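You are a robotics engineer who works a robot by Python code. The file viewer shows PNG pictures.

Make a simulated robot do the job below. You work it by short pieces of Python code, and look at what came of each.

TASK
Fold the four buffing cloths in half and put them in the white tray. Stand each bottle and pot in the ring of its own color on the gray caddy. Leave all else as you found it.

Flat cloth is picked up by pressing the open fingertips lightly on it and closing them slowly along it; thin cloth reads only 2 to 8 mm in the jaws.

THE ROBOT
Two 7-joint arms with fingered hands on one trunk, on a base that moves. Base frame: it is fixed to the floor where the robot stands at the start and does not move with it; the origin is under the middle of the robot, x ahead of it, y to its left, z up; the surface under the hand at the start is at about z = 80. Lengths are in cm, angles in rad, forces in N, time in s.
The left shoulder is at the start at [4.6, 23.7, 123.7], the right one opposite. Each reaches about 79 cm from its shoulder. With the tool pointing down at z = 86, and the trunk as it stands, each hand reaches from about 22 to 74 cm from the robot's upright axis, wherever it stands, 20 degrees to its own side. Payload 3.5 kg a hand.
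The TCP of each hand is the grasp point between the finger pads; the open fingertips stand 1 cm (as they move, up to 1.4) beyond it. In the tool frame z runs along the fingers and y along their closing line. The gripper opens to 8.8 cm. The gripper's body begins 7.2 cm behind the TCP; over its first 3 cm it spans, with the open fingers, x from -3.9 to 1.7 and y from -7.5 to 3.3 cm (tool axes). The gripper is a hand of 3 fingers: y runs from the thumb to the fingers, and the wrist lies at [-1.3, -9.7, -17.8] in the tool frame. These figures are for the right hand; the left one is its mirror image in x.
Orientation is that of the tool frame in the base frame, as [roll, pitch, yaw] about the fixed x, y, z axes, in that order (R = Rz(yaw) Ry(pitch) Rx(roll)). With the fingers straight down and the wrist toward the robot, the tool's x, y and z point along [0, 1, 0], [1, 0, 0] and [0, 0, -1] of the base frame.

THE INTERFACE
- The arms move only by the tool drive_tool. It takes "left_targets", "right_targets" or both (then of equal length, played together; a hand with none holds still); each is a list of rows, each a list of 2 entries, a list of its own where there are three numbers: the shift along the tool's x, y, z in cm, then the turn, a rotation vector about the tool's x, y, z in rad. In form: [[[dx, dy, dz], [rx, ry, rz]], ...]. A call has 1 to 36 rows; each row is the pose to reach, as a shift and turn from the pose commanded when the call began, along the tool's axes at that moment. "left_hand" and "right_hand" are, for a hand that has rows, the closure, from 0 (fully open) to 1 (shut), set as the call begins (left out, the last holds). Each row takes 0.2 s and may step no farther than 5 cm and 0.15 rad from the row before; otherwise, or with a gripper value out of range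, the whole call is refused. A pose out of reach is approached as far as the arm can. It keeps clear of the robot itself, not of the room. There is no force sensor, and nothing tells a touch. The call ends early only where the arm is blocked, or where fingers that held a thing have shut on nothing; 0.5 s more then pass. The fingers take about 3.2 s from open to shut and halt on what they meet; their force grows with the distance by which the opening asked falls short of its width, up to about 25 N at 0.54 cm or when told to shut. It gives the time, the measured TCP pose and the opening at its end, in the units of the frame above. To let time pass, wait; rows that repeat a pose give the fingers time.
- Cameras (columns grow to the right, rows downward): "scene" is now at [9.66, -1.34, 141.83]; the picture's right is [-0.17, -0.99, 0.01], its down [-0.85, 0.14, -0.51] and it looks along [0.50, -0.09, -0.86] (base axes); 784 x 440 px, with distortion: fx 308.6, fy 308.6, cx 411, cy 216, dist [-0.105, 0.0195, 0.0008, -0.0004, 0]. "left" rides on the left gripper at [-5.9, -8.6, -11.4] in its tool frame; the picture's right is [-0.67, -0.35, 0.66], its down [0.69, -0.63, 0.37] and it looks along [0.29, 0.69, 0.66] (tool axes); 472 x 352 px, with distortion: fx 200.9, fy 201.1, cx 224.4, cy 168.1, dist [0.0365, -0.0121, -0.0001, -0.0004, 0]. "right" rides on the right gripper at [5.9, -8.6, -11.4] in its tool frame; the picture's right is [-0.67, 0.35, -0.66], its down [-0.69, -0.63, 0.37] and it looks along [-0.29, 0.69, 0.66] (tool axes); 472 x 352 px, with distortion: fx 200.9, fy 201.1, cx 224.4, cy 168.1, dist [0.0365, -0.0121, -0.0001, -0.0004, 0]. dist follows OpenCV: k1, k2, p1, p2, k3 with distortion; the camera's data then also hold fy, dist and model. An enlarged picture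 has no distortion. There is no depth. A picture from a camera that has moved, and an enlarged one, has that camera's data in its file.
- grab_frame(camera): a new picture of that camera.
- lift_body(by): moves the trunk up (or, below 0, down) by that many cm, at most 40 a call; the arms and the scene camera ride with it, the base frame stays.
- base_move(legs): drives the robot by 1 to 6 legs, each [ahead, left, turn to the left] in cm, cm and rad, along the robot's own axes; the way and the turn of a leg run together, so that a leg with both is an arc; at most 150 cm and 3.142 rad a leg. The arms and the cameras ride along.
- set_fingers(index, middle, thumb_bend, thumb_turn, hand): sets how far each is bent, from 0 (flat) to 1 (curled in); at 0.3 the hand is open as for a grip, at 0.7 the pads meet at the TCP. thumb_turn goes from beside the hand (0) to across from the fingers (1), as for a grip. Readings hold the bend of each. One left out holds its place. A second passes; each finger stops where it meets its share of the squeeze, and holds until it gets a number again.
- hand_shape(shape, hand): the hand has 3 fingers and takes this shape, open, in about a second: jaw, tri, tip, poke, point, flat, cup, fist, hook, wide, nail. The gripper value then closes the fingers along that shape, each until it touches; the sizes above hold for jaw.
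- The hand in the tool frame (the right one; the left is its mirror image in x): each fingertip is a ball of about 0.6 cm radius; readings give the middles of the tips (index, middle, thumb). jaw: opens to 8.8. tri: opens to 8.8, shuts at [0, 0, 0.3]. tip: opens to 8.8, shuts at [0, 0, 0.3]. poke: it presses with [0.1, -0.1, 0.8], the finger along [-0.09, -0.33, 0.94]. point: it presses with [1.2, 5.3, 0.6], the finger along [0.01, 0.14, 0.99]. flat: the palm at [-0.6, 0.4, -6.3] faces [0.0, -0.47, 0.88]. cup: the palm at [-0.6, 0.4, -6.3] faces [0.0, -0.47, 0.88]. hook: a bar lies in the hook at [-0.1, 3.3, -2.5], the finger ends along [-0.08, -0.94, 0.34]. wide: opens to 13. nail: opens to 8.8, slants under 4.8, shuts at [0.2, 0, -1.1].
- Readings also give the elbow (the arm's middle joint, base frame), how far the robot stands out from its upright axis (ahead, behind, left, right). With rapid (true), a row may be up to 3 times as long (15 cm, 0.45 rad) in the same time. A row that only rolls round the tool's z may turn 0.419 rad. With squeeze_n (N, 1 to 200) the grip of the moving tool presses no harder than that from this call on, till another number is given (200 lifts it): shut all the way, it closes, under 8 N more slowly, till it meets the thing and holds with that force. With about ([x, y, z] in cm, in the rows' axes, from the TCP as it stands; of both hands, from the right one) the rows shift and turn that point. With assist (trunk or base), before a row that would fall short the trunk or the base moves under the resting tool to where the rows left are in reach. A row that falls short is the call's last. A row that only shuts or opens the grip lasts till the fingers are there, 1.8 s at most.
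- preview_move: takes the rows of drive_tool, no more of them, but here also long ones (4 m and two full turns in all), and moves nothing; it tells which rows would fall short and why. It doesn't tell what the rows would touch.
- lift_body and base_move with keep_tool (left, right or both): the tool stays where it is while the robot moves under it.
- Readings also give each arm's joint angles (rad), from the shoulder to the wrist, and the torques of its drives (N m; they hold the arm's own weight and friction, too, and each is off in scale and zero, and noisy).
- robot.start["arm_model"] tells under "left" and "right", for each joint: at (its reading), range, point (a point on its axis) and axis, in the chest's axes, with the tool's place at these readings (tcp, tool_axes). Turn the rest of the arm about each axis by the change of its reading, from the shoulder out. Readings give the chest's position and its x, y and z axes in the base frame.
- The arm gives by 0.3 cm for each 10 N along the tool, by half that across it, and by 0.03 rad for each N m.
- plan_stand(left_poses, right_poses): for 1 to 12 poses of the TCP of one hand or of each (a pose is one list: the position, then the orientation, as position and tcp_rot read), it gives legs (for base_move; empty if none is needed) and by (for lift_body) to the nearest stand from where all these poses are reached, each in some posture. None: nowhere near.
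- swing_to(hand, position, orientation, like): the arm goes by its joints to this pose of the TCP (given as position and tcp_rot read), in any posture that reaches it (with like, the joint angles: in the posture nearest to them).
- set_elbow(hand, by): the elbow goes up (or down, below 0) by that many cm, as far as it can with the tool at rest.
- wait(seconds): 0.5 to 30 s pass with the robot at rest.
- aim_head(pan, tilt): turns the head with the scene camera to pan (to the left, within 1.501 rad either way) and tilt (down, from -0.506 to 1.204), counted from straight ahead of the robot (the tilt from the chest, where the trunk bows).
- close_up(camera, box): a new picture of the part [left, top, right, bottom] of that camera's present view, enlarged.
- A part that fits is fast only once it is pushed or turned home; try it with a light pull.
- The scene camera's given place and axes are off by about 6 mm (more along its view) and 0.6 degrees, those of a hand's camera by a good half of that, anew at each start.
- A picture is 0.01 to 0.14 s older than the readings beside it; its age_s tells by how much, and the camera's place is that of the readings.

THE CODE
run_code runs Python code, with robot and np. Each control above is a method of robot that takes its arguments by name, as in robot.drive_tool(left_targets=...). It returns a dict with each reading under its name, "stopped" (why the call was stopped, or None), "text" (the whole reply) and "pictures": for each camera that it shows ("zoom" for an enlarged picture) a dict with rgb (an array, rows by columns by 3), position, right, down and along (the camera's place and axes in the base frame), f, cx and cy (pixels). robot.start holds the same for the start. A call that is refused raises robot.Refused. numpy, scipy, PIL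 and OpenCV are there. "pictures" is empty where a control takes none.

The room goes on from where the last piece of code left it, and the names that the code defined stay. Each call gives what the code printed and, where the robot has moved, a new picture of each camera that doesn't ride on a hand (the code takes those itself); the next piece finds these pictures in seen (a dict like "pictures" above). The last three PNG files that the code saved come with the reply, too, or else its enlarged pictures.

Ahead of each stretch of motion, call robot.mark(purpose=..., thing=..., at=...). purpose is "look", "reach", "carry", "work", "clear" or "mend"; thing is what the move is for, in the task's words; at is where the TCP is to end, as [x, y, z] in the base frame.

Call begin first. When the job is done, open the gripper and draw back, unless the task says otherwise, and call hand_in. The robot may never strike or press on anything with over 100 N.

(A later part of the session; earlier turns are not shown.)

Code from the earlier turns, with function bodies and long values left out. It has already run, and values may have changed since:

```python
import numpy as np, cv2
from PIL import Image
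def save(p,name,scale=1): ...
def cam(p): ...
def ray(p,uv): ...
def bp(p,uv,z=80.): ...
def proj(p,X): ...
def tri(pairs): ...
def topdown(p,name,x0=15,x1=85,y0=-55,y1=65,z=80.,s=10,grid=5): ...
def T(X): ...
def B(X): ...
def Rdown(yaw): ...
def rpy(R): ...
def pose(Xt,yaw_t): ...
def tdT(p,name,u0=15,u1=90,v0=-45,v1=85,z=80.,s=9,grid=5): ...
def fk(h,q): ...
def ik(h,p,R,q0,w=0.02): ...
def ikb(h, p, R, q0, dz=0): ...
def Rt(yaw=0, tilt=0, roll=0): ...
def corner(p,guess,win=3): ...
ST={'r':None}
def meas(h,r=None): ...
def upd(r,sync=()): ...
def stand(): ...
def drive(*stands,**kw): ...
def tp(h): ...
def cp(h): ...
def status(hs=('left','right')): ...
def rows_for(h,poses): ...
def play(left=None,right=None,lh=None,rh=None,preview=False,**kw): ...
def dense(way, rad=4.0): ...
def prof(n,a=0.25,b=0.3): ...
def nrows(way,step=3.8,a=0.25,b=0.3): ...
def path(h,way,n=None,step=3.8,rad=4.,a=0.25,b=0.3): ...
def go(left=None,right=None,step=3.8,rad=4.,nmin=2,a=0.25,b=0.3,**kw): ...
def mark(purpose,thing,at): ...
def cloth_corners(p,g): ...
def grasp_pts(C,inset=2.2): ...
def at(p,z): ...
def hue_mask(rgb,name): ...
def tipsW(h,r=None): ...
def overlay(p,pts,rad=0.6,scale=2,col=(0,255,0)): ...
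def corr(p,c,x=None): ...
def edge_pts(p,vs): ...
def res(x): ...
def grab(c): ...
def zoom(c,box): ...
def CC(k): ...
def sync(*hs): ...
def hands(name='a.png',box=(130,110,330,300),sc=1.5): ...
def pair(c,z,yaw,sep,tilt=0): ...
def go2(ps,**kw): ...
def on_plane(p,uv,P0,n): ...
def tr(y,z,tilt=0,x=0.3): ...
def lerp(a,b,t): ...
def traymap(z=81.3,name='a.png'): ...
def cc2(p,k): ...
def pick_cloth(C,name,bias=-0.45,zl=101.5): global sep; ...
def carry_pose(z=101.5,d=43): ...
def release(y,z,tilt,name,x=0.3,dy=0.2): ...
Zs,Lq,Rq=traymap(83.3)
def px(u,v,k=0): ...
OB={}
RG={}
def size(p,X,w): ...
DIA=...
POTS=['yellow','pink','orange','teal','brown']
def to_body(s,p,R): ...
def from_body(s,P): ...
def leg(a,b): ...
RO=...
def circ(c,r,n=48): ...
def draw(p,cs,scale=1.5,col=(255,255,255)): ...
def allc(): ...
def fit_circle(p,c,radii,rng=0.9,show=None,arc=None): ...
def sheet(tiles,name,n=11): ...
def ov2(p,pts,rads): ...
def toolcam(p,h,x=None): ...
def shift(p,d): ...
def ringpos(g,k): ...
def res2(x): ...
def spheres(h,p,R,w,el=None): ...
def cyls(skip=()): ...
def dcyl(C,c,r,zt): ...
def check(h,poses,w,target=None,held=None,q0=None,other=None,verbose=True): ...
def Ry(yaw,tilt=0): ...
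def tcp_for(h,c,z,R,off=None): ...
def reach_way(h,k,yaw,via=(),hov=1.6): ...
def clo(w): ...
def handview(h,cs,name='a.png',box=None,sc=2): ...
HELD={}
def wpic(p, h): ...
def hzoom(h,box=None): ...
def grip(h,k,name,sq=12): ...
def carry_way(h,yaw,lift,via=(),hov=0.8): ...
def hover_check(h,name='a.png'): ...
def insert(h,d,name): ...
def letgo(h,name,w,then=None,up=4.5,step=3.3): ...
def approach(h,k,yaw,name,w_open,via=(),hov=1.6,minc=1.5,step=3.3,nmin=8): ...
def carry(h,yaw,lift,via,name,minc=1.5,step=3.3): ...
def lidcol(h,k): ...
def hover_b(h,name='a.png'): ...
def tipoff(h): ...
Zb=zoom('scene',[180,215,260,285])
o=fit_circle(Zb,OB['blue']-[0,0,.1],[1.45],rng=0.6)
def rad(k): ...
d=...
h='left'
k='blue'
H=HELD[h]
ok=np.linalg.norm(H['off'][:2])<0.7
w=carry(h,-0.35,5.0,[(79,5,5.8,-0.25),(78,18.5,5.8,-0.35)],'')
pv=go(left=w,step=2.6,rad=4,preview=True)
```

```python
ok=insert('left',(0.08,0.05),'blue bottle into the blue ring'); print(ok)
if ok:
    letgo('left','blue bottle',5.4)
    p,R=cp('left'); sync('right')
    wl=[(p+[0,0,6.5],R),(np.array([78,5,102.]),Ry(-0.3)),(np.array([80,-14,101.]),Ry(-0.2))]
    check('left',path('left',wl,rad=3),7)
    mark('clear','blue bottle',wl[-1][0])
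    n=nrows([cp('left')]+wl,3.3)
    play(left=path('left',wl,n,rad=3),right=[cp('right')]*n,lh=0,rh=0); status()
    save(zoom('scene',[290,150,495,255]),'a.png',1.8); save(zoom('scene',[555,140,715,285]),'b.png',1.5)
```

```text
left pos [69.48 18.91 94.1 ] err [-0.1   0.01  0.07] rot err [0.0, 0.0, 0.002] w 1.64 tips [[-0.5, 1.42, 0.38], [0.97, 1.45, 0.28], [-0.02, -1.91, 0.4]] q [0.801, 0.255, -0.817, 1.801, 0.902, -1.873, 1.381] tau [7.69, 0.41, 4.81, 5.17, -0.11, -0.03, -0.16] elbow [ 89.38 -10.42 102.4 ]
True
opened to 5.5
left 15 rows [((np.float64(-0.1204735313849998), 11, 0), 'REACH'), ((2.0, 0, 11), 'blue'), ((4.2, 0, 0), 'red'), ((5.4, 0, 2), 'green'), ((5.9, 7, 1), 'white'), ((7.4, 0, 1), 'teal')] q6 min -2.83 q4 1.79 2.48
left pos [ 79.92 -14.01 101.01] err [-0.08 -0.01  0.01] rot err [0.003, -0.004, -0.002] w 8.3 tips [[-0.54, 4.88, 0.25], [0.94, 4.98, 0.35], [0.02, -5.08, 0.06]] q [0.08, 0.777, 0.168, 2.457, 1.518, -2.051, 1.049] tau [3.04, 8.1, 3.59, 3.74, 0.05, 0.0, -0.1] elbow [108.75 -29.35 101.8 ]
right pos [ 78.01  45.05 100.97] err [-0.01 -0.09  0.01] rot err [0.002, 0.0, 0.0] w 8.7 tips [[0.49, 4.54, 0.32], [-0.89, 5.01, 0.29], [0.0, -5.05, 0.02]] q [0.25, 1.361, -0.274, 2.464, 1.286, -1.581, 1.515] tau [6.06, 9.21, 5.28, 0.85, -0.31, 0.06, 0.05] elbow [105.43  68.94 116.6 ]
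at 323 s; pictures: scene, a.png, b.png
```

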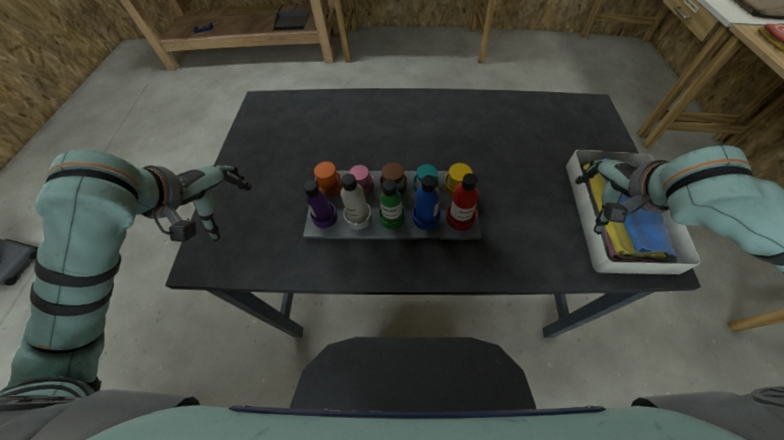

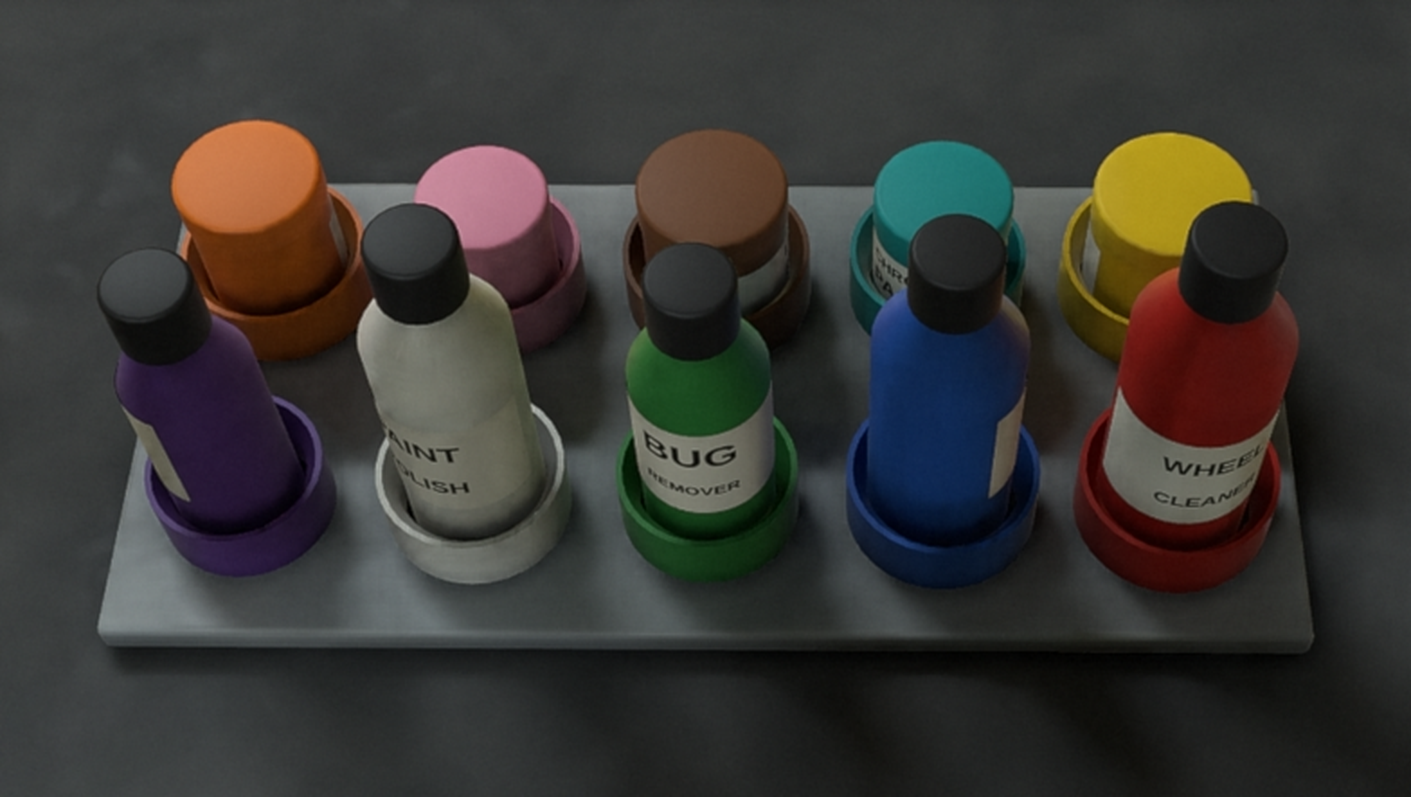

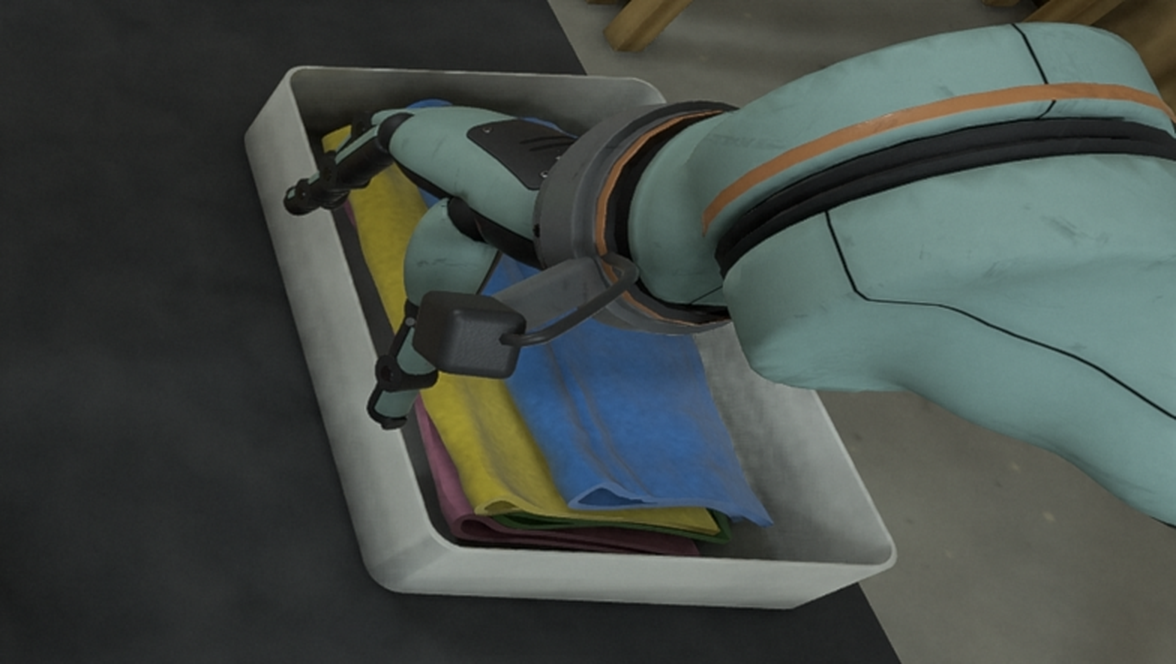

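```python
F=zoom('scene',[290,150,495,255]); FL=grab('left'); FR=grab('right')
for k in OB:
    o=fit_circle(F,OB[k]-[0,0,.1],[DIA[k]/2-0.03 if k in POTS else 1.35],rng=0.7); print(k,(o-OB[k])[:2])
print('ring check',[(fit_circle(F,RG[k],[RO[k]/2-0.02,RO[k]/2-0.27],rng=0.5)-RG[k])[:2] for k in ('purple','white','red')])
Image.fromarray(np.hstack([draw(FL,allc(),2),draw(FR,allc(),2)])).save('a.png')
save(zoom('scene',[590,215,700,280]),'b.png',1.6)
print(T(tri([(zoom('scene',[555,140,715,285]),px(590,487)),(Zs,proj(Zs,B([79.8,61.8,83.3])))])[0]))
```

```text
orange [-0.08 -0.02]
pink [0. 0.]
yellow [-0.1  -0.06]
teal [-0.18 -0.04]
red [-0.1  -0.06]
green [-0.04 -0.04]
purple [-0.06 -0.16]
brown [-0.02 -0.02]
blue [-0.34 -0.02]
white [-0.14  0.12]
ring check [array([-0.02,  0.02]), array([-0.02,  0.02]), array([-0.04,  0.02])]
[79.23 63.83 86.37]
at 323 s; pictures: a.png, b.png
```

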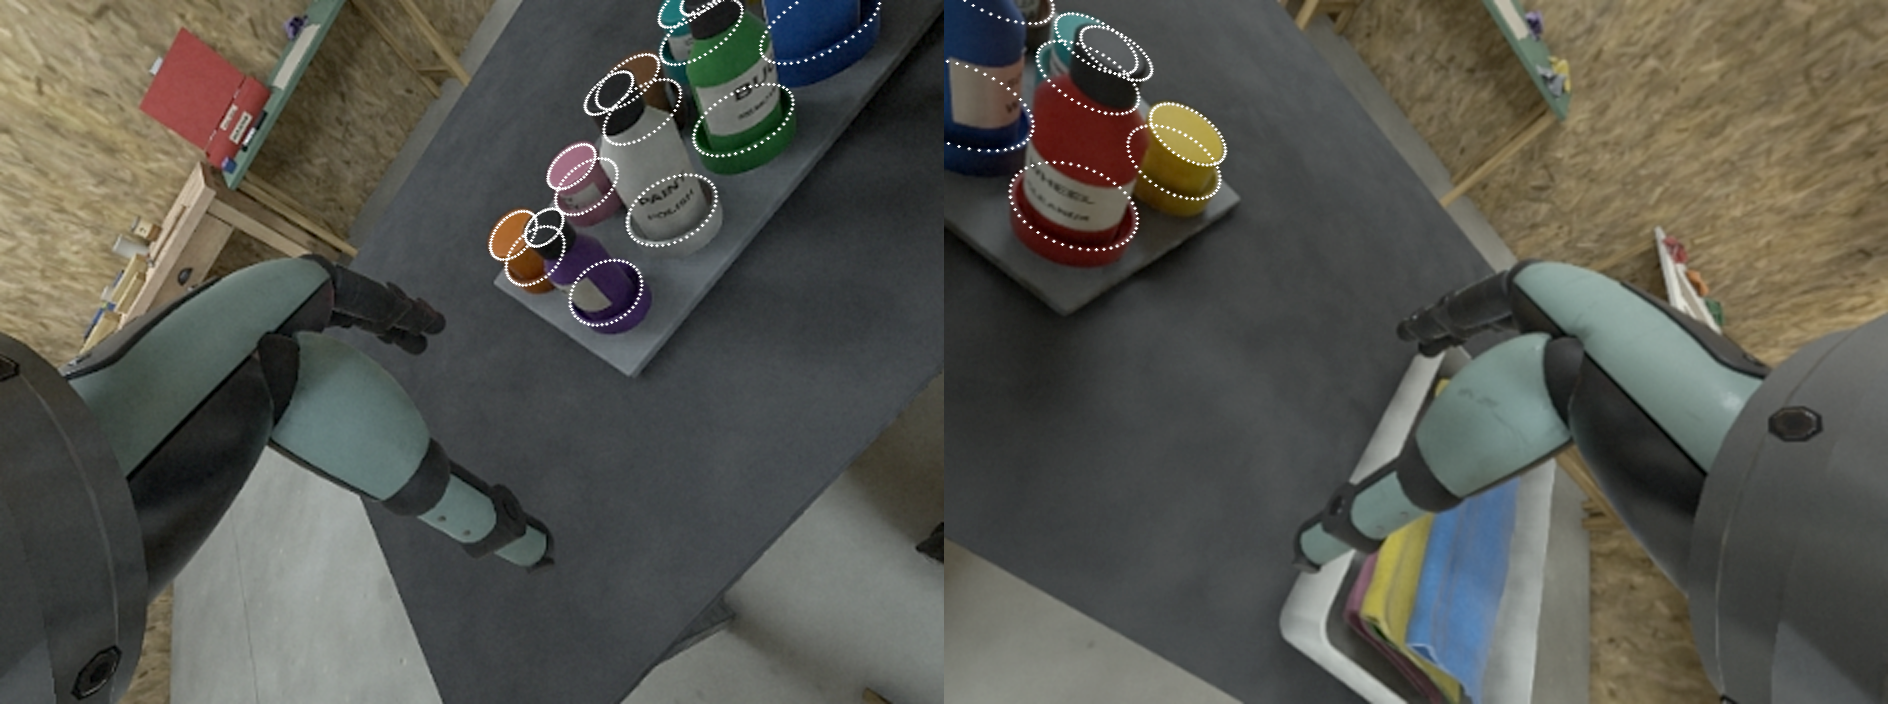

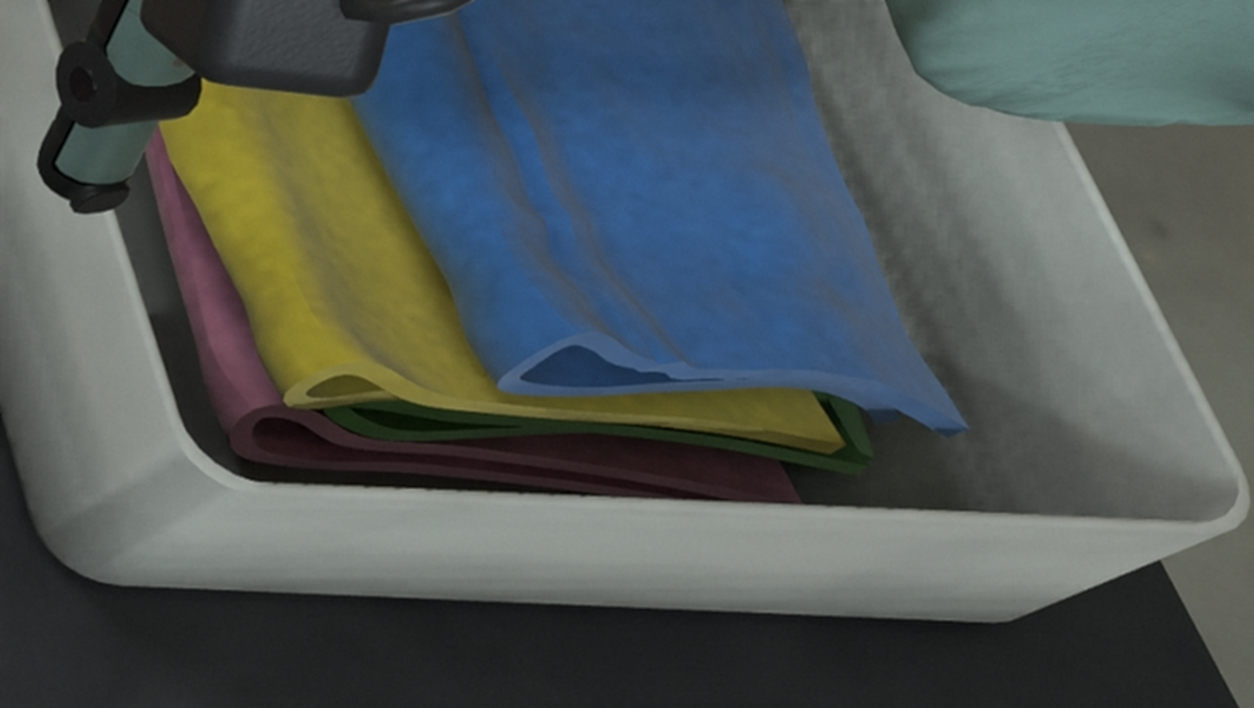

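Request:
hand_in()

```text
Handed in.
```

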